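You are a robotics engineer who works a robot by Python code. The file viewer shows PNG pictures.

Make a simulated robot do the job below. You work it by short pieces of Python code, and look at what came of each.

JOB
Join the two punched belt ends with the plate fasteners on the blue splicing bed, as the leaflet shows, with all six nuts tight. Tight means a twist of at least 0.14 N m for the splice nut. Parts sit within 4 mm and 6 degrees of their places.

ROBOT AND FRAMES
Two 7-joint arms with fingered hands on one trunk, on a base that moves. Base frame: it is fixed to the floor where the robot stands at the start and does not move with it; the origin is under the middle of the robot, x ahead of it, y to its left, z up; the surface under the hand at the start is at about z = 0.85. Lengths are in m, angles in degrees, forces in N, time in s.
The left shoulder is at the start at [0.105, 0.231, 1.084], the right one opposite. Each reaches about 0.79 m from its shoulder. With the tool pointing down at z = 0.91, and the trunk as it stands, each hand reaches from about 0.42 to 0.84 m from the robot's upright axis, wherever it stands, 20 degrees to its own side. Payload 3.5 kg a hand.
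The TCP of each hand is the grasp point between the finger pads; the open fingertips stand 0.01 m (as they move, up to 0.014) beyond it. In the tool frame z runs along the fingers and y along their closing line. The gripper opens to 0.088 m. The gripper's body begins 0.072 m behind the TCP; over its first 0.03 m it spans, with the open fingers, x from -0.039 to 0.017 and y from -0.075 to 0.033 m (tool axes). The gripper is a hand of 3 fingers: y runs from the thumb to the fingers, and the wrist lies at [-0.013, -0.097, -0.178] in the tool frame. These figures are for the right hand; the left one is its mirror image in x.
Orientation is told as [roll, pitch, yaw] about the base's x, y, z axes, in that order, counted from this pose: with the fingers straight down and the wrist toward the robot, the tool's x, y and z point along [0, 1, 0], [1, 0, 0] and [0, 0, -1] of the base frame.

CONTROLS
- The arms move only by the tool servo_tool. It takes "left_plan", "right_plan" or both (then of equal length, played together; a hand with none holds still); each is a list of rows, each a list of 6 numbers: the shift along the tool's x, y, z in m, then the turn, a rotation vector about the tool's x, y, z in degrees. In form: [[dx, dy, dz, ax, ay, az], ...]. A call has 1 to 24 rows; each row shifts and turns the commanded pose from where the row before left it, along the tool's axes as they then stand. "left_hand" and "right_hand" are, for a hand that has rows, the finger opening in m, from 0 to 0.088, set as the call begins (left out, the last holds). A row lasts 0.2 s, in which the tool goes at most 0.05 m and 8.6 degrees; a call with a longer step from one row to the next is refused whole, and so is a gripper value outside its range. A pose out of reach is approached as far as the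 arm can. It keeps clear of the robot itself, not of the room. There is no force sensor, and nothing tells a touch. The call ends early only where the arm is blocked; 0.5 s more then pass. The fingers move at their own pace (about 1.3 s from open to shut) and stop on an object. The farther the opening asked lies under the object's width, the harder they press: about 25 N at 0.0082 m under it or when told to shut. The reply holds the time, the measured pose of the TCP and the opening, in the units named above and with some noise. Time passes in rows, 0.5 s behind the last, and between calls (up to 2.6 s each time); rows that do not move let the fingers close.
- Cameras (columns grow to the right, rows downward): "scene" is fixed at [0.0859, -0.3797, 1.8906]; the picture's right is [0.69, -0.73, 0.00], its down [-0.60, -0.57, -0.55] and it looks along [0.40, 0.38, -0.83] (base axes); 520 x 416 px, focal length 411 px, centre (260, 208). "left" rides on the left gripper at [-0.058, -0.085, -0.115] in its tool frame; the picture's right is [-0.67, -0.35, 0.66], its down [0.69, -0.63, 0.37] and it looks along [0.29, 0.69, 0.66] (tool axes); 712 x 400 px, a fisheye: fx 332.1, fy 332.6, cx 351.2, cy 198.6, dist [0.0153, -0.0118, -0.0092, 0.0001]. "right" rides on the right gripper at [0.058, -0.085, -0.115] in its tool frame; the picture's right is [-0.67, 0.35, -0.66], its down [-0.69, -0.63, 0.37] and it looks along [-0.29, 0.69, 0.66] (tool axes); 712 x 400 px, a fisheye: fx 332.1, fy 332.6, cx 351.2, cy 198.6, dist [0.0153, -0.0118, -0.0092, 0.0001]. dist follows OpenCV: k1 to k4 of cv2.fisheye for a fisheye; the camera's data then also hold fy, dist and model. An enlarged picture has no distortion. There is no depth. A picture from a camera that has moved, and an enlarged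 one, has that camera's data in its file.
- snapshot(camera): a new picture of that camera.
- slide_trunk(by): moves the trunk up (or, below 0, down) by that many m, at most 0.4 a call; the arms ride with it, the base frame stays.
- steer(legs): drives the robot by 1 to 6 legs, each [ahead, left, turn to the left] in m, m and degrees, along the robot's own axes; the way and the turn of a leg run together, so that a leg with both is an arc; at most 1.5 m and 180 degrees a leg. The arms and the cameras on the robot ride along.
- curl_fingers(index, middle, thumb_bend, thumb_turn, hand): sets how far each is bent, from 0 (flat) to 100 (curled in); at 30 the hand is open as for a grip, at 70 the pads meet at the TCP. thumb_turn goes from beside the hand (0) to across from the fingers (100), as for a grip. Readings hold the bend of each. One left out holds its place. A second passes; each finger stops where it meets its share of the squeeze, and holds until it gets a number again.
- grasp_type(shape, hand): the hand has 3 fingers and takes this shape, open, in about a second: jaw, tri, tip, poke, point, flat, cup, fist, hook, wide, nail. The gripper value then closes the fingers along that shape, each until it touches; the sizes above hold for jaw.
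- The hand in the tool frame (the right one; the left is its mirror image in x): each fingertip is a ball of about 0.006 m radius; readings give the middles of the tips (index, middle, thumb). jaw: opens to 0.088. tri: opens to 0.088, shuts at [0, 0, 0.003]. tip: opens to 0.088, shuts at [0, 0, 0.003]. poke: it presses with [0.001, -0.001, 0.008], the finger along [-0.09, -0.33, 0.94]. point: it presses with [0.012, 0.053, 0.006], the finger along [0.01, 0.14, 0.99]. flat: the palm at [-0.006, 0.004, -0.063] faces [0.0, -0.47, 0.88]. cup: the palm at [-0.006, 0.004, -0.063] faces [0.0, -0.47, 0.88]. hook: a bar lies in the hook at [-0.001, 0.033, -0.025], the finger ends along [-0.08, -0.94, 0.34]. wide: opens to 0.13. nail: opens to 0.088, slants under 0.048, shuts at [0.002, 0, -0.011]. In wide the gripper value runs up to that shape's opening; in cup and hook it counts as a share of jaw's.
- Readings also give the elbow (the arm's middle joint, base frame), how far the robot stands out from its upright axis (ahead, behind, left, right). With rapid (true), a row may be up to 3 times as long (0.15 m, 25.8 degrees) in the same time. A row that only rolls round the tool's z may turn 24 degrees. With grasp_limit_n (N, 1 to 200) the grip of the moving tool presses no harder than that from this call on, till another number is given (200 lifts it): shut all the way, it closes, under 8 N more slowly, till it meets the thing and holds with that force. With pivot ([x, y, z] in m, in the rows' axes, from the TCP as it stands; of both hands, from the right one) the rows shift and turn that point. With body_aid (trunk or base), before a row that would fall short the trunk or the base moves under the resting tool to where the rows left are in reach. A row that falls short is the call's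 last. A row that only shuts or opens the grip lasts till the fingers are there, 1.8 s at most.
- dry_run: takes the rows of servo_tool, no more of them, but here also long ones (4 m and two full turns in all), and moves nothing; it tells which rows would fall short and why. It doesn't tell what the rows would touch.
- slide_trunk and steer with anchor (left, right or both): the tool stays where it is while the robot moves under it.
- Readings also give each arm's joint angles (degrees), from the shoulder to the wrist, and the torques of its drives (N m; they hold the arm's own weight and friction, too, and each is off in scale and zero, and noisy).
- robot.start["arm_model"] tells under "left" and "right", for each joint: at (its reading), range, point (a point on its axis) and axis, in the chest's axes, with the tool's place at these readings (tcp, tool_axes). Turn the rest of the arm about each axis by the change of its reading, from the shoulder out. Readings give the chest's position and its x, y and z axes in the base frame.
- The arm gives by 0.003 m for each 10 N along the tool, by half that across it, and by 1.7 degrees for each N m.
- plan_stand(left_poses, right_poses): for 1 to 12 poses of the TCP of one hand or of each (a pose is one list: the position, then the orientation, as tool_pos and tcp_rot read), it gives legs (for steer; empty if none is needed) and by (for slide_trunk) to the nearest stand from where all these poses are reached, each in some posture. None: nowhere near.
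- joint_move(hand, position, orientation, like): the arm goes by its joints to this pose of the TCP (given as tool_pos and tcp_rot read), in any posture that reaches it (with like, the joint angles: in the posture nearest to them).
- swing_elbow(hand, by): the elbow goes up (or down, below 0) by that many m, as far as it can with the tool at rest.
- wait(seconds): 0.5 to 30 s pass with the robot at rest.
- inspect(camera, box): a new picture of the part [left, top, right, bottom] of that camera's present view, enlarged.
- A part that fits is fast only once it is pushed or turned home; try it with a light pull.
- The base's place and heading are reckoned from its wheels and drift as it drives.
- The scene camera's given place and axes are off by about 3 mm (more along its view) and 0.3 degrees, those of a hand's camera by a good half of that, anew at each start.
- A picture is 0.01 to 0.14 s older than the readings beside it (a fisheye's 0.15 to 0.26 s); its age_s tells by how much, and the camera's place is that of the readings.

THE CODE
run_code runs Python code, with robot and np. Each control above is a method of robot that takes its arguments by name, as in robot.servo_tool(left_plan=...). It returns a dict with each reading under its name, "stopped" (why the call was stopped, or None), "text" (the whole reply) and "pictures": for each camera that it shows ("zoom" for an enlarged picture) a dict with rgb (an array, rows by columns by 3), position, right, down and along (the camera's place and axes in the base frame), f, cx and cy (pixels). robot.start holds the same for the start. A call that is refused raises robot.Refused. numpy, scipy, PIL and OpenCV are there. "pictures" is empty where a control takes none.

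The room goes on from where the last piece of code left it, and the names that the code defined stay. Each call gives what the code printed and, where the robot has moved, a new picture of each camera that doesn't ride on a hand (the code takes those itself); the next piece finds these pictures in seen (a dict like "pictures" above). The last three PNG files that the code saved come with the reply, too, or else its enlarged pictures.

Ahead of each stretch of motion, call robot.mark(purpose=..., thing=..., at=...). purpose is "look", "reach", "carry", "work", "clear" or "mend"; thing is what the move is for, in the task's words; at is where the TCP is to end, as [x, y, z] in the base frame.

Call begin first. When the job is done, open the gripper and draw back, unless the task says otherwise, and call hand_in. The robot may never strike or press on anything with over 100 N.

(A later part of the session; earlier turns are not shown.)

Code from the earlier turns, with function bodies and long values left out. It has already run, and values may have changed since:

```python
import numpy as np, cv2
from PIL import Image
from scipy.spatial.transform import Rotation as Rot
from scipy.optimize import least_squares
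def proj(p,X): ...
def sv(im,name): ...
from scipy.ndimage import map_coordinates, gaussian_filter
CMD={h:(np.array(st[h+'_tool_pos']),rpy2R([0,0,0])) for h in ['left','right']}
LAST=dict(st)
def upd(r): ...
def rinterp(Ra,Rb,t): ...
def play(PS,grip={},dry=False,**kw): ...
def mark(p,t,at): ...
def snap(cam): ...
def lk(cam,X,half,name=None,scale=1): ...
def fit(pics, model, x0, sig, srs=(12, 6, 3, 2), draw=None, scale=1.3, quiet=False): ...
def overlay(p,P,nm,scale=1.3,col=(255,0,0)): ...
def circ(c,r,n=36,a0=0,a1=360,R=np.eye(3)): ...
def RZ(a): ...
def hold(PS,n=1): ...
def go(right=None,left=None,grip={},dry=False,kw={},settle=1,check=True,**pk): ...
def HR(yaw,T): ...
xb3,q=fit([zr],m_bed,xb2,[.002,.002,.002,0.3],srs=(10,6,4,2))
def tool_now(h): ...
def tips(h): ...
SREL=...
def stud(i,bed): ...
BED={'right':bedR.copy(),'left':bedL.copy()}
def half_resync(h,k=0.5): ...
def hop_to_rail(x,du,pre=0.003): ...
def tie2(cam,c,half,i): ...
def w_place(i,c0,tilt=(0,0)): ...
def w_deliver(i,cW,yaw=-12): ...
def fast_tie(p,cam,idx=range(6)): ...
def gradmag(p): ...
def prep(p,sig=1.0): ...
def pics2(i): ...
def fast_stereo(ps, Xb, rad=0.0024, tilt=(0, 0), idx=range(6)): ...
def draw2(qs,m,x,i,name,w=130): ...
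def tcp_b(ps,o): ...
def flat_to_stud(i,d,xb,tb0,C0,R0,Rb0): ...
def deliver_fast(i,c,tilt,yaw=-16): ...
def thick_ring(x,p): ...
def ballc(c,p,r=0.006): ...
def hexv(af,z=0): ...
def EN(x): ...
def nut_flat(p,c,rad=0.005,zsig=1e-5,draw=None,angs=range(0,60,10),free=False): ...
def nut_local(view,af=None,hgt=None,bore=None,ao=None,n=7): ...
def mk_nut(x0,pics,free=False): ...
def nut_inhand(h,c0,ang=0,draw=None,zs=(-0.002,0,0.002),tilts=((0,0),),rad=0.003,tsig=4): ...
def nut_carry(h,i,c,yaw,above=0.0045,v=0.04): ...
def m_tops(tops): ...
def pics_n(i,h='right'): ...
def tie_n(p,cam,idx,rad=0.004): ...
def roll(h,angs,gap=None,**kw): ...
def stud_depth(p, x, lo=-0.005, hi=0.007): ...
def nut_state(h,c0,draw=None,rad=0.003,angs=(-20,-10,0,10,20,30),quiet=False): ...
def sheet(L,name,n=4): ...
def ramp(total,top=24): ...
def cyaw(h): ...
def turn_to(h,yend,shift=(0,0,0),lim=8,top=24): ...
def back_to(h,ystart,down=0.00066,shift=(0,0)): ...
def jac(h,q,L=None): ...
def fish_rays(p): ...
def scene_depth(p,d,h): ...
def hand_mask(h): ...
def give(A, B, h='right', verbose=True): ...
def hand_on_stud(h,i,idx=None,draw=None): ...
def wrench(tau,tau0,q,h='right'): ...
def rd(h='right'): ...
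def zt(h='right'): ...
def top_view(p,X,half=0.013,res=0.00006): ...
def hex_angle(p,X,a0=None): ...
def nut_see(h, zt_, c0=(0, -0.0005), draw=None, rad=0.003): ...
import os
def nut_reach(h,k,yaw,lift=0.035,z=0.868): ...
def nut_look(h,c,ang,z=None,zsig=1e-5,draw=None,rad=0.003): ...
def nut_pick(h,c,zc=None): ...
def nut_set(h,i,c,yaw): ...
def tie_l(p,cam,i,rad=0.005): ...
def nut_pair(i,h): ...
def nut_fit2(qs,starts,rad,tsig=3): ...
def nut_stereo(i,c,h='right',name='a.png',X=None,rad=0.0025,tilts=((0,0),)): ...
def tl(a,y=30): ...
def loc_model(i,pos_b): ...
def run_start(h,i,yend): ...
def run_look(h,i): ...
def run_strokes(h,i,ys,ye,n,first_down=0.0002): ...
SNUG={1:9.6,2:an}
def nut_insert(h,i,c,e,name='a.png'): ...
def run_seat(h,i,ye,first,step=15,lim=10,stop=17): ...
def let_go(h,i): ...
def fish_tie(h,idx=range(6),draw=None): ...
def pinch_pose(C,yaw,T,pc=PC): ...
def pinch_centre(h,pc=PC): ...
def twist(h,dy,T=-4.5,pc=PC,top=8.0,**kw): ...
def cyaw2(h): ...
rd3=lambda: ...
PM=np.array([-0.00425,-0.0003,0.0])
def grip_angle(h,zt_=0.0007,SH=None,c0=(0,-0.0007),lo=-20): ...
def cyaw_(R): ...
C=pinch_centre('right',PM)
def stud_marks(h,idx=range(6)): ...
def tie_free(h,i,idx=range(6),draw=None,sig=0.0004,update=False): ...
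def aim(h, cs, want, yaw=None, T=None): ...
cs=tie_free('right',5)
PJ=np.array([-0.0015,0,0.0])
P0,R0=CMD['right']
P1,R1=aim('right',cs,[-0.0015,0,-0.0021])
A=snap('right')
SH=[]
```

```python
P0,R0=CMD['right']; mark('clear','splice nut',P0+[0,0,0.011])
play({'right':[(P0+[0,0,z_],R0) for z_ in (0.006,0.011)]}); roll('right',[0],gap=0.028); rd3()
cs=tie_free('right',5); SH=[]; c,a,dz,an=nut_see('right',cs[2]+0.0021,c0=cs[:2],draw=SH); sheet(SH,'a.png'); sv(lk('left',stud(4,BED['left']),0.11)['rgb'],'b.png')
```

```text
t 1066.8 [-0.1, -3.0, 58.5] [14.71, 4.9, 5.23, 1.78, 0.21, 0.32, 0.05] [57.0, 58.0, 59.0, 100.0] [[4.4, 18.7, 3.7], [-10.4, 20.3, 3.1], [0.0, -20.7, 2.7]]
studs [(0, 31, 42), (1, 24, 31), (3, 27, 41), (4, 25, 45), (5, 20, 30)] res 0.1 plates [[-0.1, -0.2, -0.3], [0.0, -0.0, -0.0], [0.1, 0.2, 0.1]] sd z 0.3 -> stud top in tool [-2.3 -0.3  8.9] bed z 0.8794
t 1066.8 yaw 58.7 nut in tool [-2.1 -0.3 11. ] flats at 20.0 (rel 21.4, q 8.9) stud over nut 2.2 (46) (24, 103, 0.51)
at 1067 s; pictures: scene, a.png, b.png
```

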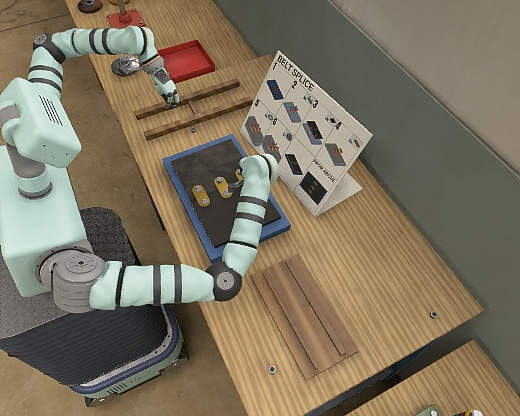

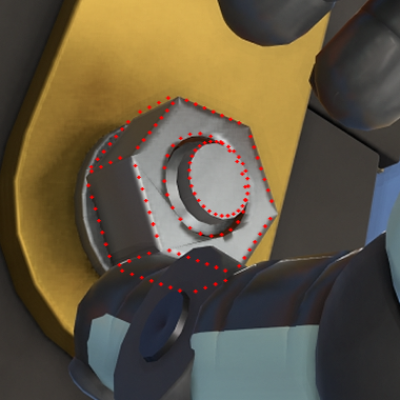

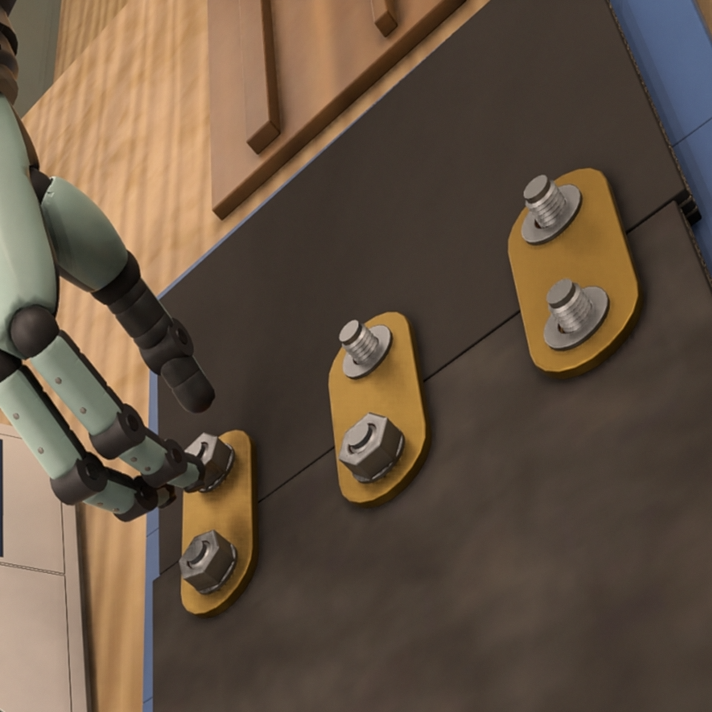

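```python
def nip_pose(h,cs,flats,near,psi=-12,T=-3.5,zt=-0.0021,pc=PJ):
    yw=near+((flats-psi-near+30)%60-30); return aim(h,cs,[pc[0],pc[1],zt],yw,T),yw
def move_about(h,P1,R1,n=None,pc=PJ,hump=0.0):
    P0,R0=CMD[h]; ang=np.degrees(Rot.from_matrix(R1@R0.T).magnitude()); dz=P0[2]-P1[2]; n1=max(1,int(np.ceil(ang/8.2))); n2=int(np.ceil(max(0,dz)/0.004)); n=max(n1,n2,n1+min(n2,2)-1)
    C0=P0+R0@pc; C1=P1+R1@pc; seq=[]
    for k in range(1,n+1):
        a=min(1,k/n1); R=rinterp(R0,R1,a); b=min(1,k/max(1,n-1)); C=C0+(C1-C0)*[b,b,(k/n)**1.3]; seq.append((C-R@pc,R))
    return seq
def nip(h,dy=32,shift=-0.004,lim=20,n=2,T=-3.5,pc=PJ,SH=None):
    roll(h,[0],gap=0.0,grasp_limit_n=lim); rd3(); C=pinch_centre(h,pc); y0=cyaw2(h); P0,R0=CMD[h]; seq=[]
    for k in range(1,n+1):
        R=HR(y0-dy*k/n,T); seq.append((C+R[:,0]*shift*k/n-R@pc,R))
    play({h:seq},rapid=True); rd3(); B=snap(h); tau=LAST[h+'_joint torques']; qj=LAST[h+'_joint angles']
    if SH is not None: SH.append(zt(h))
    return B,tau,qj,C
(P1,R1),yw=nip_pose('right',cs,an,90); print(yw); mark('work','splice nut',P1)
play({'right':move_about('right',P1,R1)}); rd3(); cs=tie_free('right',5); SH=[]
P1,R1=aim('right',cs,[PJ[0],0,-0.0021]); print('trim',((P1-CMD['right'][0])*1000).round(1))
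if np.linalg.norm(P1-CMD['right'][0])>0.0008: play({'right':[(P1,R1)]})
B,tau,qj,C=nip('right',SH=SH)
f=np.array(LAST['right_fingertips'])
if f[2,1]<-0.006:
    roll('right',[0],gap=0.028); rd3(); y=give(snap('right'),B); w=wrench(tau,LAST['right_joint torques'],qj)
    c,a,dz,an=nut_see('right',0.0,c0=(0.0025,0),draw=SH)
sheet(SH,'a.png')
```

```text
92.04702341797474
  t 1068.4 [-0.2, -3.4, 92.1] [15.63, 5.26, 4.07, 2.55, 0.29, 0.31, 0.08] [57.0, 57.0, 58.0, 100.0] [[5.1, 20.1, 3.4], [-10.4, 20.3, 3.1], [0.0, -20.7, 2.7]]
studs [(0, 28, 42), (1, 16, 25), (3, 30, 41), (4, 24, 45), (5, 20, 21)] res 0.2 plates [[-0.1, -0.2, -0.2], [0.0, 0.0, -0.1], [0.1, 0.1, 0.2]] sd z 0.3 -> stud top in tool [-1.2 -0.8 -1.4] bed z 0.8793
trim [-0.3 -0.8 -0.8]
  t 1069.9 [-0.2, -3.3, 92.0] [14.82, 4.62, 3.33, 1.75, -0.12, 0.0, -0.02] [63.0, 64.0, 64.0, 100.0] [[4.6, 12.7, 3.2], [-10.8, 11.7, 4.2], [-0.8, -14.7, 3.4]]
  t 1070.9 [-0.2, -3.2, 60.3] [10.87, 2.82, 2.13, 0.03, -1.02, 0.61, -0.14] [71.0, 64.0, 68.0, 100.0] [[10.5, 2.9, 2.5], [-10.8, 11.7, 4.2], [-2.4, -3.1, -0.6]]
at 1071 s; pictures: scene, a.png
```

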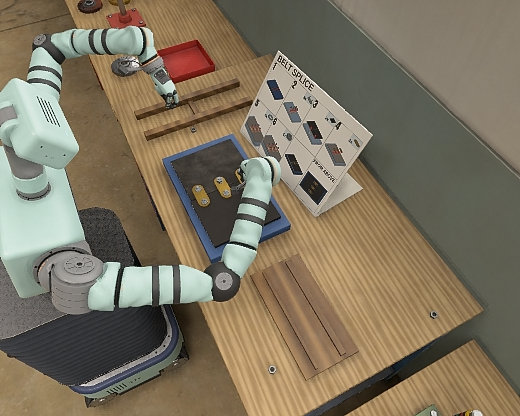

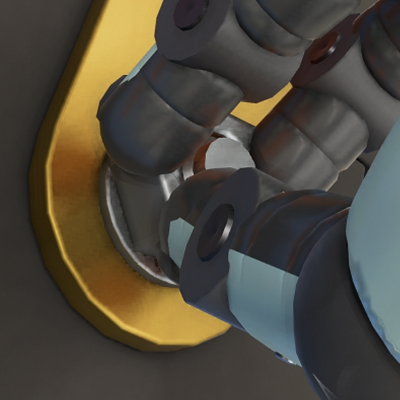

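```python
P0,R0=CMD['right']; mark('clear','splice nut',P0+[0,0,0.010])
play({'right':[(P0+[0,0,z_],R0) for z_ in (0.005,0.010)]},{'right':0.028}); rd3()
cs=tie_free('right',5); SH=[]; c,a,dz,an=nut_see('right',cs[2]+0.0021,c0=cs[:2],draw=SH); sheet(SH,'a.png')
```

```text
t 1072.6 [-0.1, -3.1, 60.2] [14.52, 4.76, 5.18, 1.52, 0.21, 0.29, 0.01] [58.0, 57.0, 57.0, 100.0] [[4.5, 19.6, 2.5], [-8.9, 20.2, 3.2], [-0.4, -21.0, 1.3]]
studs [(0, 28, 44), (1, 16, 31), (3, 26, 40), (4, 23, 46), (5, 16, 24)] res 0.2 plates [[-0.1, -0.3, -0.3], [0.0, 0.0, -0.2], [0.1, 0.3, 0.1]] sd z 0.3 -> stud top in tool [3.2 0.9 6.9] bed z 0.8802
t 1072.6 yaw 60.1 nut in tool [3.4 0.7 9. ] flats at 20.1 (rel 20.0, q 8.9) stud over nut 2.2 (63) (17, 103, 0.41)
at 1073 s; pictures: scene, a.png
```

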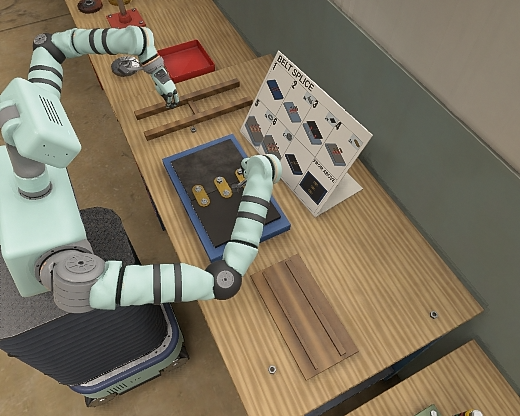

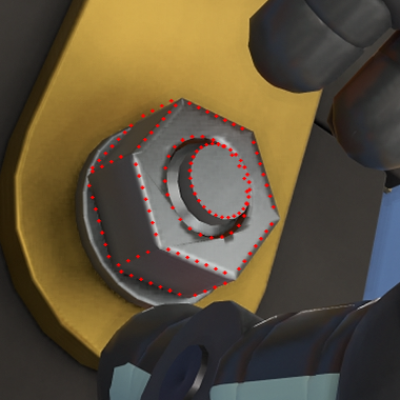

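```python
SNUG[5]=20.1; TJ=-5.5; ZJ=-0.0024
def to_nut(h,i,flats,near,lift=0.0,above=0.003):
    half_resync(h); P0,R0=CMD[h]; yw=near+((flats+12-near+30)%60-30); R1=HR(yw,TJ); S=stud(i,np.r_[BED[h][:2]+[-0.0005,-0.001],0.8798,-20.2]); P1=S-R1@np.array([PJ[0],0,ZJ+above]); mark('reach','splice nut',P1-[0,0,above])
    zt_=max(P1[2]+0.016,P0[2]+lift)
    go(**{h:[(np.r_[P0[:2],zt_],rinterp(R0,R1,0.1)),(np.r_[P1[:2],zt_],R1),(P1,R1)]},v=0.02,v0=0.008,v1=0.003,acc=0.007,blend=0.012,settle=0)
    cs=tie_free(h,i); c,a,dz,an=nut_see(h,cs[2]+0.0021,c0=cs[:2],draw=SH); return cs,an
def nip2(h,i,cs,flats,dy=40,lim=14,top=8.2,psi=-12):
    (P1,R1),yw=nip_pose(h,cs,flats,cyaw2(h)+max(0,(flats+12-cyaw2(h))%60-30 if False else 0),psi=psi,T=TJ,zt=ZJ) if cs is not None else ((None,None),None)
    mark('work','splice nut',P1); play({h:move_about(h,P1,R1)})
    roll(h,[0,0],gap=0.0,grasp_limit_n=lim); rd3(); twist(h,dy,T=TJ,pc=PJ,top=top); rd3(); B=snap(h); tau=LAST[h+'_joint torques']; qj=LAST[h+'_joint angles']; SH.append(zt(h))
    f=np.array(LAST[h+'_fingertips'])
    if f[2,1]>-0.006:
        P0,R0=CMD[h]; play({h:[(P0+[0,0,z_],R0) for z_ in (0.004,0.009)]},{h:0.028})
    else:
        roll(h,[0,0],gap=0.028); y=give(snap(h),B,h); w=wrench(tau,LAST[h+'_joint torques'],qj,h)
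    rd3(); cs=tie_free(h,i); c,a,dz,an=nut_see(h,cs[2]+0.0021,c0=cs[:2],draw=SH); print('ADVANCE %.1f'%((flats-an+10)%60-10)); SNUG[i]=an; return cs,an
SH=[]; cs,an=to_nut('right',2,SNUG[2],60)
cs,an=nip2('right',2,cs,an); sheet(SH,'a.png')
```

```text
right t 1073.8 [0.6219, 0.198, 0.908] [-0.2, -5.0, 59.3] gap 0.0293 err [ 2.1 -0.4  0.6] [-0.28  0.12  0.17]
studs [(0, 29, 36), (1, 28, 38), (2, 25, 21), (4, 29, 36)] res 0.2 plates [[0.1, -0.2, -0.1], [0.1, 0.0, -0.2], [-0.2, 0.2, 0.4]] sd z 0.2 -> stud top in tool [0.1 0.2 3.9] bed z 0.8771
t 1073.8 yaw 59.3 nut in tool [ 0.4 -0.1  5.9] flats at 50.6 (rel -8.6, q 7.5) stud over nut 2.3 (71) (21, 92, 0.4)
  t 1077.4 [-0.2, -5.3, 62.7] [8.98, 1.48, 0.87, 1.01, -0.45, -0.01, -0.08] [62.0, 61.0, 68.0, 100.0] [[5.4, 15.8, 2.5], [-9.0, 15.0, 3.6], [-0.4, -7.2, 2.4]]
  t 1078.8 [-0.1, -5.5, 22.9] [9.69, 1.76, 2.08, 0.05, -0.01, 0.22, 0.15] [62.0, 64.0, 67.0, 100.0] [[5.0, 14.9, 2.6], [-8.4, 13.1, 3.2], [-5.3, -7.1, 1.9]]
give: shift mm [-0.3  -3.25  0.73] turn deg [-0.15  -0.436 -0.792] -> twist 0.47 N m (sd 0.003 deg)
from the joints: force [-1.  10.4 -1.4] moment [-0.04  0.    0.06]
  t 1080.6 [0.0, -5.3, 22.7] [6.94, 2.47, -0.26, 0.83, 1.05, -0.8, 0.01] [57.0, 58.0, 54.0, 100.0] [[4.6, 19.9, 3.0], [-8.6, 20.4, 2.5], [1.8, -20.9, 2.3]]
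studs [(1, 12, 47), (2, 12, 29)] res 0.2 plates [[0.0, -0.0, 0.0], [-0.0, -0.4, 0.0], [0.0, 0.5, -0.0]] sd z 1.1 -> stud top in tool [0.3 1.2 0.4] bed z 0.8799
t 1080.6 yaw 22.8 nut in tool [0.4 0.8 2.5] flats at 49.0 (rel 26.2, q 9.4) stud over nut 2.3 (84) (25, 103, 0.32)
ADVANCE 1.6
at 1081 s; pictures: scene, a.png
```

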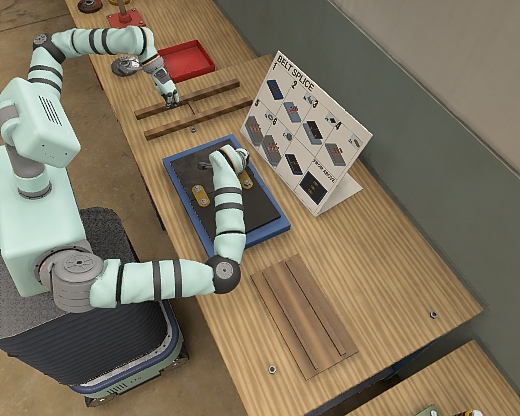

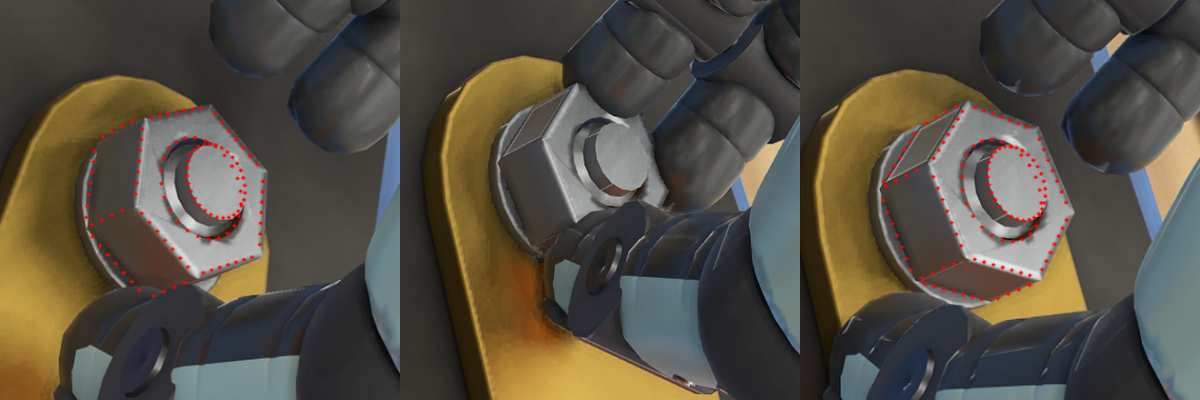

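```python
C=pinch_centre('right',PJ)+[0,0,0.0062]; y0=cyaw2('right'); mark('mend','splice nut',C)
play(hold({'right':[pinch_pose(C-[0,0,z_],y0+(60.5-y0)*a,TJ,PJ) for z_,a in ((0.002,0.05),(0,0.24),(0,0.43),(0,0.62),(0,0.81),(0,1))]},2)); rd3(); print(LAST['right_tool_pos'],CMD['right'][0])
SH=[]; cs=tie_free('right',2,sig=0.0003); c,a,dz,an=nut_see('right',cs[2]+0.0021,c0=cs[:2],draw=SH); sheet(SH,'a.png')
```

```text
t 1082.7 [0.4, -5.7, 60.2] [17.62, 6.92, 7.4, -0.69, -2.16, 1.45, -0.72] [57.0, 58.0, 57.0, 96.0] [[4.6, 19.9, 3.0], [-8.6, 20.4, 2.5], [9.5, -22.6, 3.1]]
[0.6143, 0.1987, 0.9077] [0.6181 0.2005 0.9084]
studs [(0, 24, 35), (1, 21, 37), (4, 24, 39)] res 0.2 plates [[-0.2, -0.4, 0.3], [0.2, 0.4, -0.4], [0.0, 0.0, 0.0]] sd z 0.3 -> stud top in tool [-5.8  3.   0.1] bed z 0.8796
t 1082.7 yaw 60.2 nut in tool [-5.2  3.6  2.2] flats at 48.7 (rel -11.5, q 7.1) stud over nut 2.1 (80) (21, 92, 0.46)
at 1083 s; pictures: scene, a.png
```

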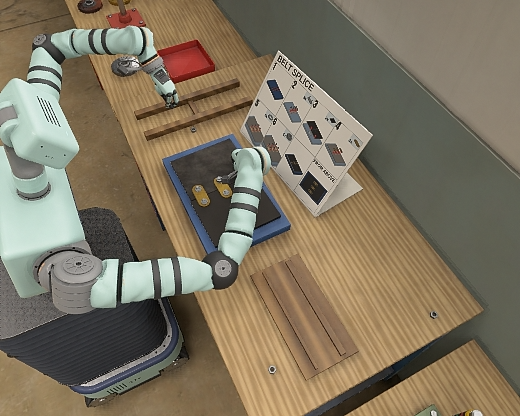

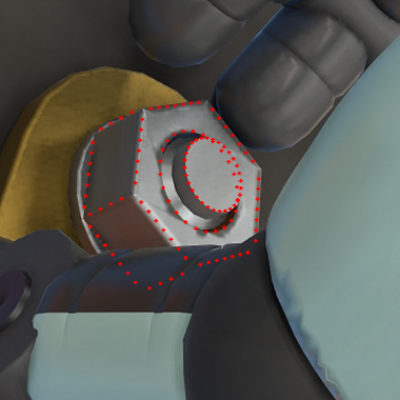

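```python
P0,R0=CMD['right']
play(hold({'right':[(P0+[0,0,z_],R0) for z_ in (0.0025,0.005)]},1)); rd3(); print(LAST['right_tool_pos'],CMD['right'][0])
SH=[]; cs=tie_free('right',2,sig=0.0005); c,a,dz,an=nut_see('right',cs[2]+0.0021,c0=cs[:2],draw=SH); sheet(SH,'a.png')
p=lk('left',stud(2,BED['left'])-RZ(-20)@[0,0.015,0],0.04); sv(np.clip(255*(p['rgb']/255.)**0.7,0,255).astype(np.uint8),'b.png')
sv(lk('scene',np.array(xb3[:3]),0.2)['rgb'],'c.png')
```

```text
t 1083.8 [-0.2, -5.3, 60.5] [14.8, 3.81, 5.08, 1.76, 0.22, 0.25, 0.02] [57.0, 58.0, 57.0, 100.0] [[4.6, 19.9, 3.0], [-8.6, 20.4, 2.5], [-2.3, -19.2, 2.1]]
[0.6199, 0.198, 0.9125] [0.6181 0.2005 0.9134]
studs [(0, 26, 39), (1, 22, 38), (2, 16, 17), (4, 28, 41)] res 0.2 plates [[-0.1, -0.8, 0.1], [0.1, 0.1, -0.6], [-0.0, 0.6, 0.1]] sd z 0.2 -> stud top in tool [1.2 0.7 4.6] bed z 0.8799
t 1083.8 yaw 60.6 nut in tool [1.3 0.5 6.7] flats at 49.0 (rel -11.6, q 7.3) stud over nut 2.2 (75) (31, 92, 0.28)
at 1084 s; pictures: scene, a.png, b.png, c.png
```

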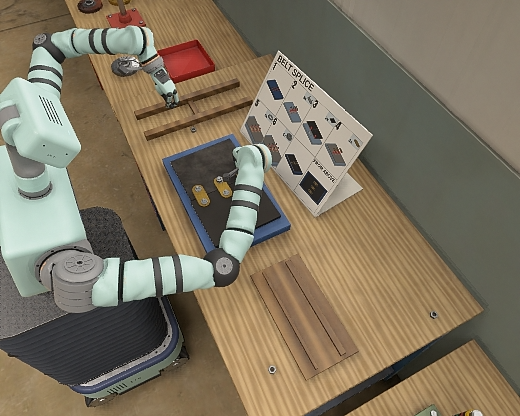

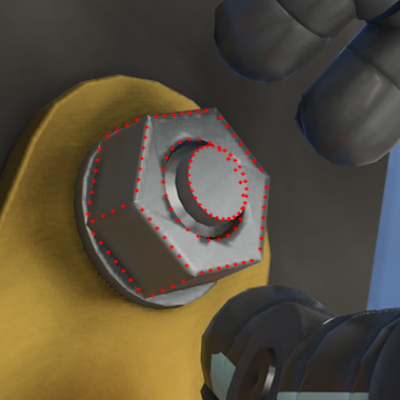

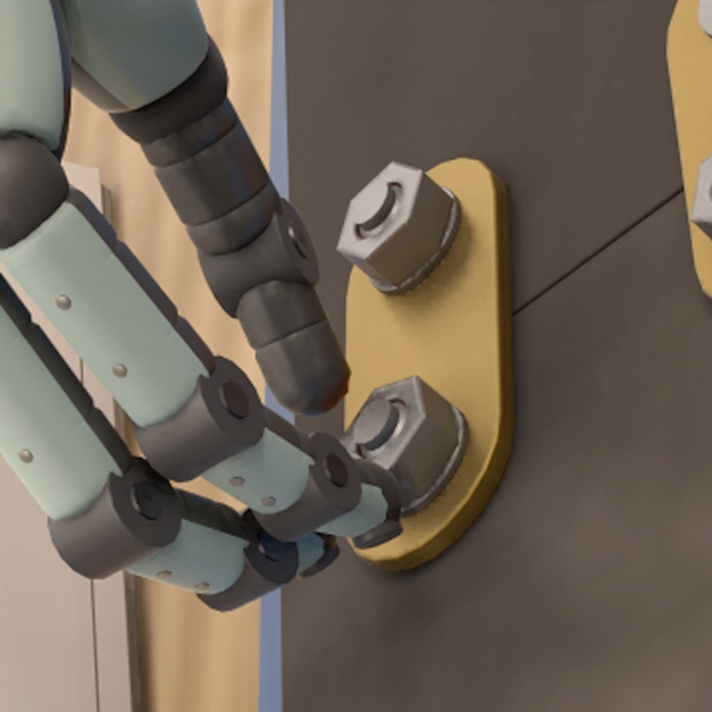

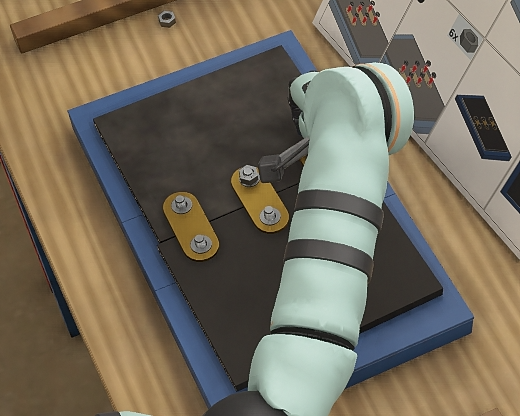

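```python
P,R=tool_now('right'); p=lk('right',P+R@np.array([0,0,0.003]),0.04); T_=tips('right')
overlay(p,np.vstack([ballc(t_,p)[0] for t_ in T_]),'a.png',1.2); print(LAST['right_fingertips'])
cs=tie_free('right',2,sig=0.0005)
```

```text
[[0.0046, 0.0199, 0.003], [-0.0086, 0.0204, 0.0025], [-0.0023, -0.0192, 0.0021]]
studs [(0, 30, 39), (1, 21, 38), (2, 15, 17), (4, 30, 41)] res 0.2 plates [[-0.1, -0.8, 0.1], [0.1, 0.1, -0.5], [-0.1, 0.5, 0.1]] sd z 0.2 -> stud top in tool [1.2 0.7 4.6] bed z 0.8799
at 1084 s; pictures: a.png
```

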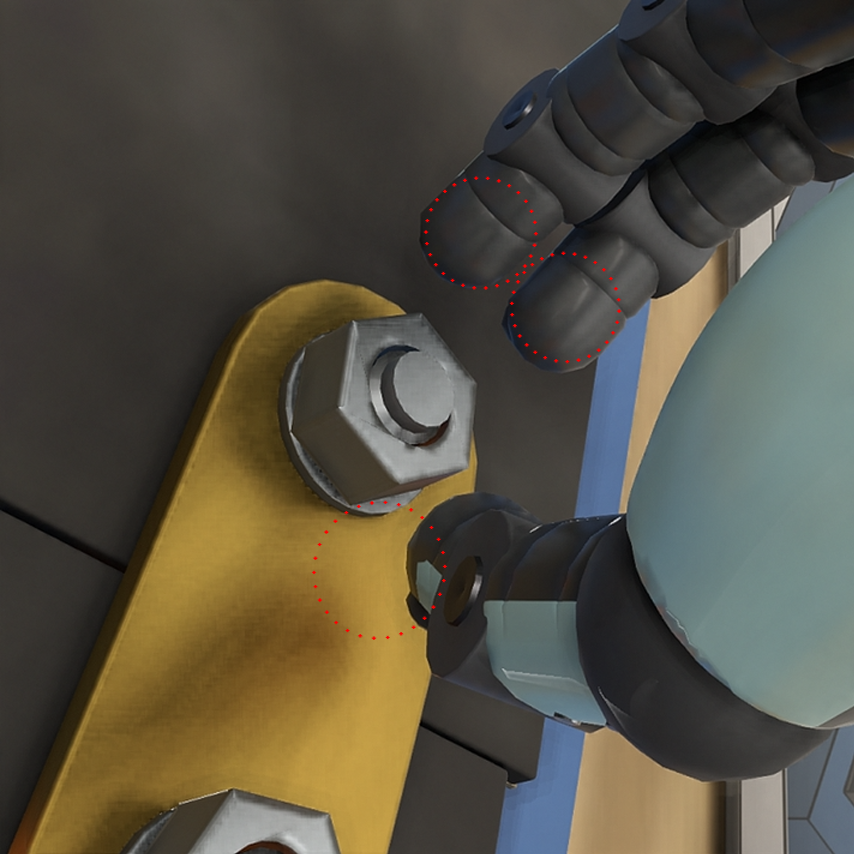

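```python
TJ=-4.5; ZJ=-0.0021
def slow_nip(h,i,cs,flats,dy=32,lim=14,psi=-8,pc=PJ,rate=1.5,fast=12):
    (P1,R1),yw=nip_pose(h,cs,flats,cyaw2(h)+10,psi=psi,T=TJ,zt=ZJ,pc=pc); mark('work','splice nut',P1); play({h:move_about(h,P1,R1,pc=pc)})
    roll(h,[0,0],gap=0.0,grasp_limit_n=lim); rd3(); C=pinch_centre(h,pc); y0=cyaw2(h)
    ys=list(np.arange(3,fast+0.1,3))+list(np.linspace(fast,dy,int(round((dy-fast)/rate))+1)[1:]); ys+=[dy]*2
    play({h:[pinch_pose(C,y0-a,TJ,pc) for a in ys]}); rd3(); B=snap(h); tau=LAST[h+'_joint torques']; qj=LAST[h+'_joint angles']; SH.append(zt(h))
    f=np.array(LAST[h+'_fingertips'])
    if f[2,1]>-0.005:
        P0,R0=CMD[h]; play(hold({h:[(P0+[0,0,z_],R0) for z_ in (0.004,0.009)]},2),{h:0.026})
    else:
        roll(h,[0,0,0],gap=0.026); y=give(snap(h),B,h); w=wrench(tau,LAST[h+'_joint torques'],qj,h)
    rd3(); cs=tie_free(h,i); c,a,dz,an=nut_see(h,cs[2]+0.0021,c0=cs[:2],draw=SH); print('ADVANCE %.1f'%((flats-an+10)%60-10)); SNUG[i]=an; return cs,an
SH=[]; cs,an=slow_nip('right',2,cs,49.0); sheet(SH,'a.png')
```

```text
t 1086.5 [0.2, -4.0, 57.2] [14.37, 4.14, 5.26, 1.16, -0.34, 0.51, -0.06] [67.0, 63.0, 66.0, 100.0] [[5.0, 10.3, 2.6], [-9.2, 14.7, 1.6], [-0.4, -9.6, 2.0]]
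  t 1090.8 [0.0, -4.1, 25.2] [12.54, 5.9, 5.14, -0.2, -0.8, -0.16, 0.01] [68.0, 62.0, 67.0, 100.0] [[6.1, 9.6, 3.0], [-9.3, 16.8, 2.8], [0.7, -9.0, 1.9]]
give: shift mm [ 2.38 -0.24 -1.41] turn deg [-0.015  0.136 -0.261] -> twist 0.15 N m (sd 0.002 deg)
from the joints: force [-3.3  0.4  2.3] moment [-0.16  0.03  0.08]
  t 1092.8 [-0.1, -4.2, 25.0] [13.96, 3.95, 5.61, 0.92, -0.13, 0.21, 0.04] [58.0, 58.0, 58.0, 100.0] [[5.2, 19.4, 2.8], [-8.7, 19.0, 3.4], [0.6, -21.3, 3.1]]
studs [(1, 18, 45), (2, 17, 27)] res 0.1 plates [[0.0, 0.0, 0.0], [0.0, -0.2, -0.0], [-0.0, 0.2, 0.0]] sd z 1.1 -> stud top in tool [-3.8  3.  -1.2] bed z 0.8788
t 1092.8 yaw 24.9 nut in tool [-3.5  2.5  0.9] flats at 24.2 (rel -0.7, q 8.9) stud over nut 2.4 (94) (38, 92, 0.22)
ADVANCE 24.8
at 1093 s; pictures: scene, a.png
```

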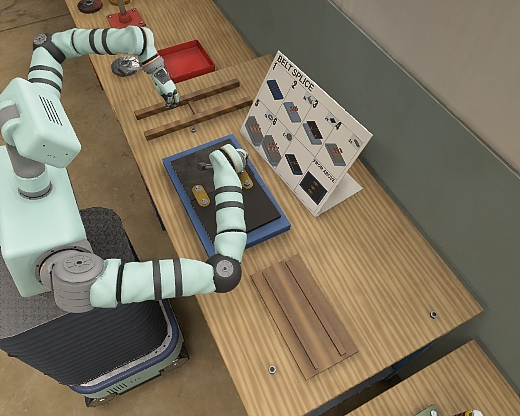

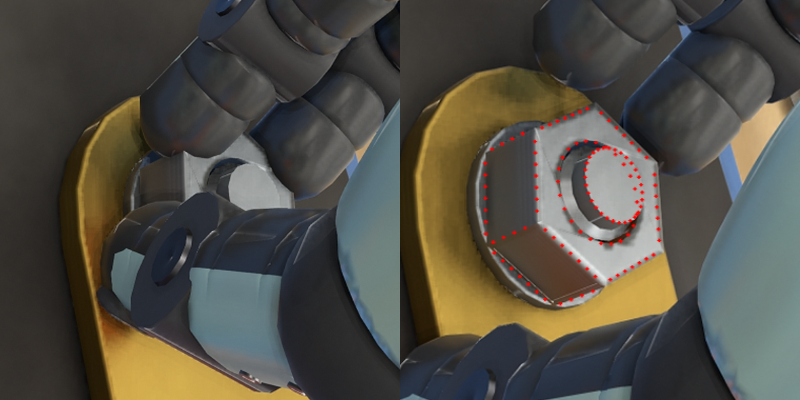

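```python
def move_about(h,P1,R1,pc=PJ,hump=0.002):
    P0,R0=CMD[h]; ang=np.degrees(Rot.from_matrix(R1@R0.T).magnitude()); dz=P0[2]-P1[2]; n1=max(1,int(np.ceil(ang/8.2))); n2=int(np.ceil(max(0,dz)/0.004)); n=max(n1+(1 if n1>1 else 0),n2,n1+min(n2,2)-1)
    C0=P0+R0@pc; C1=P1+R1@pc; seq=[]
    for k in range(1,n+1):
        R=rinterp(R0,R1,min(1,k/n1)); b=min(1,k/max(1,n-1)); C=C0+(C1-C0)*[b,b,(k/n)**1.3]+[0,0,hump*(n1>1)*(k<n)]; seq.append((C-R@pc,R))
    return seq
def slow_nip(h,i,cs,flats,near=75,dy=32,lim=14,psi=-8,pc=PJ,rate=1.5,fast=9):
    (P1,R1),yw=nip_pose(h,cs,flats,near,psi=psi,T=TJ,zt=ZJ,pc=pc); big=abs(yw-cyaw2(h))>12; mark('work','splice nut',P1)
    if big:
        play(hold({h:move_about(h,P1+[0,0,0.0015],R1,pc=pc,hump=0.0005)},2)); cs=tie_free(h,i); P1,R1=aim(h,cs,[pc[0],pc[1],ZJ])
    play({h:move_about(h,P1,R1,pc=pc)})
    roll(h,[0,0],gap=0.0,grasp_limit_n=lim); rd3(); C=pinch_centre(h,pc); y0=cyaw2(h)
    ys=list(np.arange(3,fast+0.1,3))+list(np.linspace(fast,dy,int(round((dy-fast)/rate))+1)[1:]); ys+=[dy]*2
    play({h:[pinch_pose(C,y0-a,TJ,pc) for a in ys]}); rd3(); B=snap(h); tau=LAST[h+'_joint torques']; qj=LAST[h+'_joint angles']; SH.append(zt(h))
    f=np.array(LAST[h+'_fingertips'])
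    if f[2,1]>-0.005:
        P0,R0=CMD[h]; play(hold({h:[(P0+[0,0,z_],R0) for z_ in (0.004,0.009)]},2),{h:0.026})
    else:
        roll(h,[0,0,0],gap=0.026); y=give(snap(h),B,h); w=wrench(tau,LAST[h+'_joint torques'],qj,h)
    rd3(); cs=tie_free(h,i); c,a,dz,an=nut_see(h,cs[2]+0.0021,c0=cs[:2],draw=SH); adv=(flats-an+10)%60-10; print('ADVANCE %.1f'%adv); SNUG[i]=an; return cs,an,adv
SH=[]; cs,an,adv=slow_nip('right',2,cs,an,near=85,dy=36); sheet(SH,'a.png')
```

```text
studs [(0, 17, 41), (1, 13, 32), (2, 17, 3), (3, 24, 44), (4, 18, 46), (5, 15, 29)] res 0.3 plates [[-0.3, -0.7, -0.5], [0.2, 0.3, -0.3], [0.0, 0.3, 0.1]] sd z 0.2 -> stud top in tool [-1.3 -1.1  0.3] bed z 0.8803
  t 1097.9 [0.1, -4.2, 92.4] [13.56, 1.7, 2.59, 1.92, 0.26, 0.35, -0.02] [65.0, 63.0, 66.0, 100.0] [[5.1, 13.3, 1.7], [-9.1, 13.8, 2.3], [0.0, -10.8, 1.9]]
  t 1102.7 [-0.3, -4.1, 56.5] [12.68, 1.4, 3.19, 1.91, 0.54, 0.33, 0.18] [64.0, 65.0, 66.0, 100.0] [[4.4, 13.9, 2.5], [-9.3, 11.7, 2.2], [-1.9, -8.9, 2.1]]
give: shift mm [-0.65 -1.82  0.9 ] turn deg [ 0.003 -0.12  -0.145] -> twist 0.09 N m (sd 0.004 deg)
from the joints: force [ 1.5  6.  -1.9] moment [ 0.   -0.01  0.09]
  t 1104.7 [-0.2, -4.0, 56.2] [10.69, 4.26, 2.03, 0.53, -0.16, -0.84, -0.01] [58.0, 59.0, 58.0, 100.0] [[5.1, 18.6, 2.9], [-8.7, 17.9, 3.2], [1.4, -21.4, 3.0]]
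studs [(0, 31, 41), (1, 18, 38), (2, 15, 22), (4, 28, 45)] res 0.2 plates [[-0.0, -0.9, 0.0], [-0.0, 0.4, -0.6], [0.0, 0.2, -0.1]] sd z 0.2 -> stud top in tool [-0.8  0.7  0. ] bed z 0.8798
t 1104.7 yaw 56.4 nut in tool [-0.4  0.3  2.1] flats at 16.9 (rel 20.5, q 8.5) stud over nut 2.5 (67) (25, 103, 0.24)
ADVANCE 7.3
at 1105 s; pictures: scene, a.png
```

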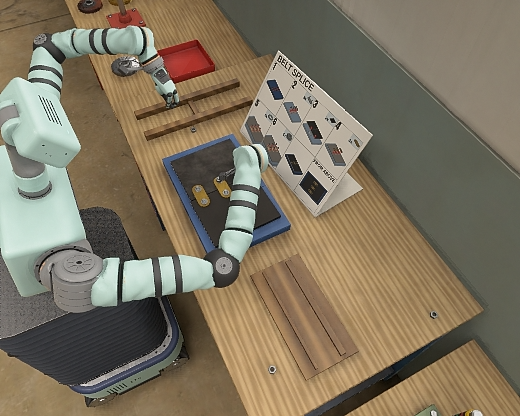

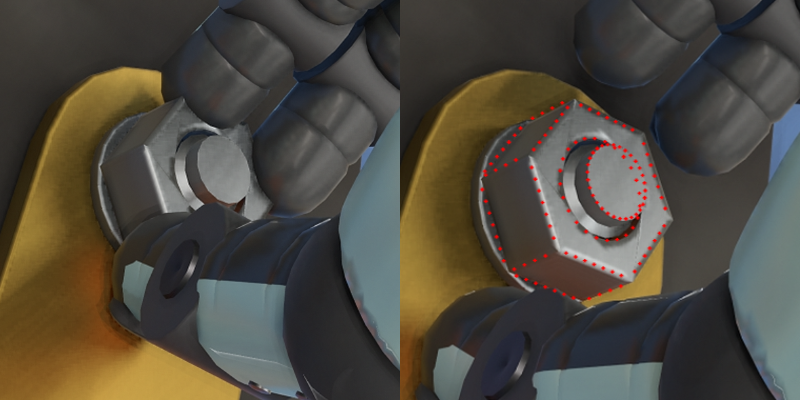

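```python
TJ=-2.0; ZJ=-0.0014; PJ=np.array([-0.0037,0.0005,0.0])
P0,R0=CMD['right']; play({'right':[(P0+[0,0,0.004],R0)]}); cs=cs+[0,0,0.001]
SH=[]; cs,an,adv=slow_nip('right',2,cs,an,near=90,dy=36,lim=16,psi=-15,pc=PJ); sheet(SH,'a.png')
```

```text
studs [(0, 21, 39), (1, 15, 31), (2, 19, 24), (3, 19, 43), (4, 22, 47)] res 0.5 plates [[-0.1, -1.0, -0.8], [0.1, 0.5, -0.6], [-0.0, 0.2, 0.0]] sd z 0.2 -> stud top in tool [-4.4  0.7  0.1] bed z 0.8802
  t 1109.8 [0.1, -1.7, 91.9] [16.77, 4.03, 4.3, 1.83, 0.22, 0.42, -0.01] [68.0, 64.0, 65.0, 100.0] [[5.3, 10.4, 3.2], [-9.4, 13.5, 2.9], [0.2, -10.0, 1.4]]
  t 1114.5 [0.2, -2.0, 56.2] [14.12, 9.81, 5.76, -1.14, -1.65, -0.43, -0.2] [71.0, 64.0, 73.0, 99.0] [[6.2, 5.0, 2.5], [-8.9, 12.4, 4.0], [7.1, 1.1, -0.7]]
  t 1115.8 [0.0, -1.9, 55.8] [15.17, 4.77, 5.56, 1.3, 0.2, 0.25, 0.01] [59.0, 58.0, 58.0, 100.0] [[5.4, 18.7, 3.3], [-8.7, 18.8, 3.8], [-0.1, -19.7, 2.4]]
studs [(0, 25, 42), (1, 20, 44), (2, 16, 31), (4, 26, 47)] res 0.2 plates [[-0.0, -1.0, 0.1], [-0.1, 0.5, -0.8], [0.1, 0.2, -0.2]] sd z 0.2 -> stud top in tool [-4.8  0.7  7.8] bed z 0.88
t 1115.8 yaw 55.8 nut in tool [-4.8  0.5  9.9] flats at 10.4 (rel 14.6, q 7.1) stud over nut 2.2 (100) (21, 103, 0.48)
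ADVANCE 6.5
at 1116 s; pictures: scene, a.png
```

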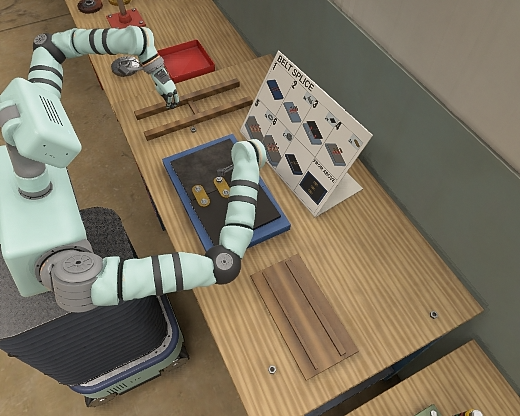

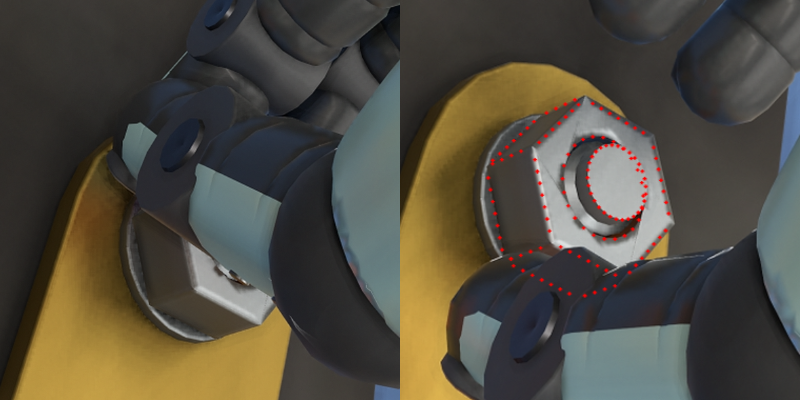

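```python
def to_nut(h,i,flats,near,lift=0.0,above=0.002,psi=-15):
    half_resync(h); P0,R0=CMD[h]; yw=near+((flats-psi-near+30)%60-30); R1=HR(yw,TJ); S=stud(i,np.r_[BED[h][:2]+[-0.0005,-0.001],0.8802,-20.2]); P1=S-R1@np.array([PJ[0],PJ[1],ZJ+above]); mark('reach','splice nut',P1-[0,0,above])
    zt_=max(P1[2]+0.015,P0[2]+lift)
    go(**{h:[(np.r_[P0[:2],zt_],rinterp(R0,R1,0.1)),(np.r_[P1[:2],zt_],R1),(P1,R1)]},v=0.02,v0=0.008,v1=0.003,acc=0.007,blend=0.012,settle=2)
    cs=tie_free(h,i); c,a,dz,an=nut_see(h,cs[2]+0.0021,c0=cs[:2],draw=SH); return cs,an
SH=[]; cs,an=to_nut('right',5,SNUG[5],80)
cs,an,adv=slow_nip('right',5,cs,an,near=cyaw2('right'),dy=24,lim=16,psi=-15,pc=PJ,fast=6); sheet(SH,'a.png')
```

```text
right t 1117.6 [0.6007, 0.1498, 0.9086] [-0.1, -1.8, 95.3] gap 0.0259 err [ 0.9 -1.2  0.8] [-0.17 -0.01  0.07]
studs [(0, 20, 43), (1, 18, 30), (3, 18, 41), (4, 17, 44), (5, 12, 17)] res 0.7 plates [[-0.1, -1.2, -1.1], [0.3, 0.5, -0.5], [-0.2, 0.3, -0.4]] sd z 0.3 -> stud top in tool [-2.8  2.4  0.9] bed z 0.8807
t 1117.6 yaw 95.2 nut in tool [-2.9  2.3  3. ] flats at 19.8 (rel -15.3, q 7.9) stud over nut 2.2 (75) (17, 92, 0.18)
  t 1119.4 [-0.1, -1.9, 95.1] [15.89, 6.0, 4.28, 1.54, -0.22, 0.32, -0.09] [71.0, 66.0, 65.0, 100.0] [[6.2, 2.6, 1.7], [-9.8, 10.2, 4.2], [1.3, -7.6, 0.6]]
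  t 1122.8 [0.1, -1.9, 70.8] [13.62, 4.86, 4.12, -0.06, -1.09, 0.61, -0.19] [75.0, 62.0, 67.0, 100.0] [[4.0, -4.4, -0.7], [-8.2, 11.6, 5.1], [-2.1, -6.4, -0.5]]
give: shift mm [ 2.69 -0.57 -2.43] turn deg [-0.084  0.022 -0.183] -> twist 0.11 N m (sd 0.005 deg)
from the joints: force [-9.3  3.6  6.5] moment [-0.05  0.06 -0.02]
  t 1124.7 [0.1, -1.8, 70.6] [15.3, 5.34, 5.1, 2.01, 0.25, 0.28, 0.08] [58.0, 58.0, 57.0, 100.0] [[5.4, 19.1, 3.9], [-9.5, 18.9, 2.9], [-0.1, -19.4, 2.3]]
studs [(1, 17, 30), (3, 31, 38), (4, 30, 48), (5, 25, 25)] res 0.2 plates [[-0.1, -0.8, -0.2], [0.2, 0.3, -0.3], [-0.1, 0.3, -0.1]] sd z 0.3 -> stud top in tool [-4.9  0.5 -2. ] bed z 0.8795
t 1124.7 yaw 70.7 nut in tool [-4.8  0.1  0. ] flats at 21.4 (rel 10.7, q 8.2) stud over nut 2.4 (89) (21, 92, 0.13)
ADVANCE -1.6
at 1125 s; pictures: scene, a.png
```

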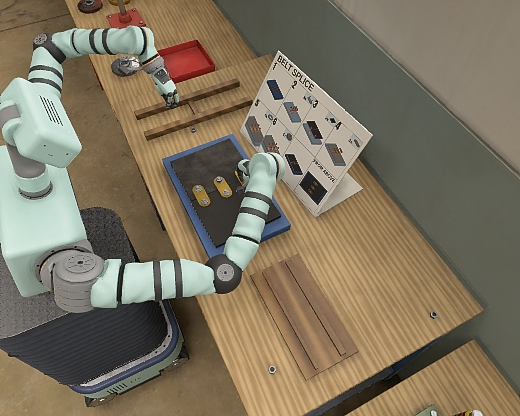

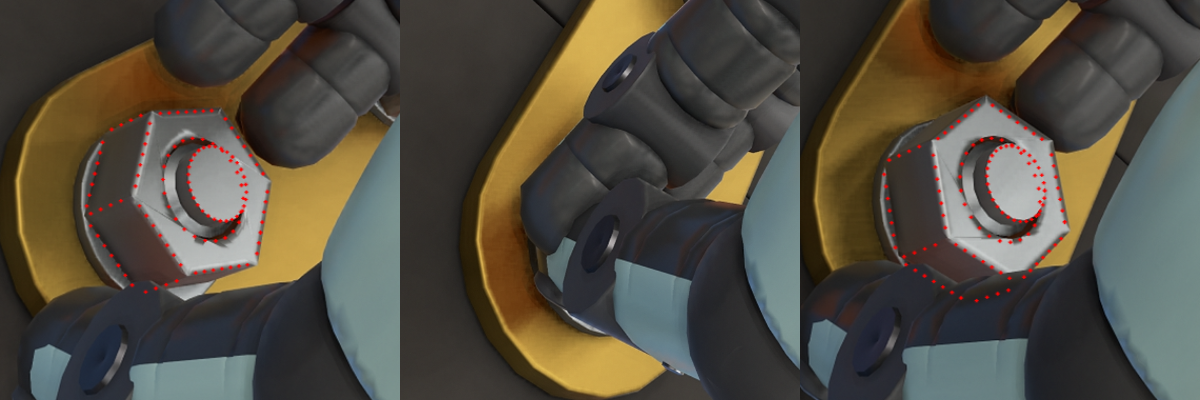

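```python
TJ=-1.5; ZJ=-0.0021; PJ=np.array([0.0,-0.0003,0.0])
P0,R0=CMD['right']; S=P0+R0@cs; R1=HR(83,TJ); P1=S-R1@np.array([0,0,0.028]); mark('reach','splice nut',P1-[0,0,0.03])
play({'right':[(P0+(P1-P0)*[b,b,a],rinterp(R0,R1,b)) for a,b in ((0.2,0),(0.55,0.3),(0.85,0.7),(1,1))]})
r=upd(robot.grasp_type(shape='tip',hand='right')); rd3()
cs=tie_free('right',5); P0,R0=CMD['right']; P1,R1=aim('right',cs,[0,-0.0003,ZJ+0.002])
play(hold({'right':[(P0+(P1-P0)*[b,b,a],R1) for a,b in ((0.0,0.2),(0.05,0.5),(0.15,0.8),(0.3,1),(0.5,1),(0.72,1),(0.9,1),(1,1))]},2),{'right':0.026}); rd3()
SH=[]; cs=tie_free('right',5); c,a,dz,an=nut_see('right',cs[2]+0.0021,c0=cs[:2],draw=SH)
cs,an,adv=slow_nip('right',5,cs,an,near=83,dy=34,lim=12,psi=-1,pc=PJ,fast=6); sheet(SH,'a.png')
```

```text
t 1126.8 [0.0, -1.6, 83.2] [15.71, 4.82, 4.65, 1.75, 0.34, 0.24, 0.05] [32.0, 91.0, 33.0, 98.0] [[1.8, 46.8, 2.7], [-7.9, -3.1, -36.5], [0.1, -48.7, 2.4]]
studs [(0, 29, 43), (1, 25, 32), (3, 31, 43), (4, 28, 46), (5, 29, 36)] res 0.2 plates [[-0.1, -0.9, -0.9], [0.1, 0.3, -0.1], [-0.0, 0.3, -0.0]] sd z 0.3 -> stud top in tool [ 0.  -1.4 28. ] bed z 0.879
  t 1129.9 [0.0, -1.6, 83.2] [16.04, 4.66, 4.71, 1.82, 0.35, 0.22, 0.04] [58.0, 93.0, 58.0, 100.0] [[0.0, 18.8, 2.2], [-8.2, -3.4, -39.5], [-0.3, -20.6, 3.7]]
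studs [(1, 24, 31), (3, 22, 41), (4, 25, 44), (5, 19, -5)] res 0.3 plates [[-0.1, -0.8, -0.2], [0.1, 0.7, 0.2], [0.0, 0.0, 0.0]] sd z 0.4 -> stud top in tool [-0.1 -0.6 -0.2] bed z 0.8803
t 1129.9 yaw 83.3 nut in tool [-0.2  0.5  1.9] flats at 21.3 (rel -2.0, q 9.4) stud over nut 2.0 (31) (18, 92, 0.19)
  t 1132.0 [0.1, -1.5, 82.2] [15.49, 6.35, 4.63, 1.74, 0.13, -0.1, 0.05] [66.0, 97.0, 65.0, 100.0] [[1.6, 11.3, 2.8], [-8.2, -2.7, -45.0], [1.6, -9.4, 1.7]]
  t 1136.7 [0.1, -1.2, 48.4] [13.89, 4.33, 5.47, 1.23, 0.18, 0.29, 0.12] [66.0, 100.0, 65.0, 100.0] [[1.6, 11.3, 2.8], [-7.8, -1.8, -49.1], [1.2, -9.8, 0.7]]
give: shift mm [ 0.16 -0.38 -0.41] turn deg [ 0.017 -0.022 -0.177] -> twist 0.10 N m (sd 0.002 deg)
from the joints: force [0.3 0.4 0.9] moment [-0.    0.02  0.07]
  t 1138.4 [0.1, -1.4, 48.2] [14.48, 4.78, 5.61, 1.3, 0.13, 0.29, 0.04] [58.0, 93.0, 58.0, 100.0] [[0.4, 19.3, 2.8], [-7.1, -3.0, -39.9], [0.3, -20.4, 3.4]]
studs [(0, 27, 35), (1, 20, 33), (3, 29, 44), (4, 19, 35), (5, 17, 12)] res 0.1 plates [[-0.2, -0.7, -0.9], [0.2, 0.3, -0.2], [-0.0, 0.2, -0.0]] sd z 0.2 -> stud top in tool [ 1.3 -0.4 -1.7] bed z 0.8801
t 1138.4 yaw 48.3 nut in tool [ 1.1 -0.4  0.4] flats at 7.3 (rel 19.1, q 8.9) stud over nut 2.0 (21) (25, 103, 0.26)
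ADVANCE 13.9
at 1138 s; pictures: scene, a.png
```

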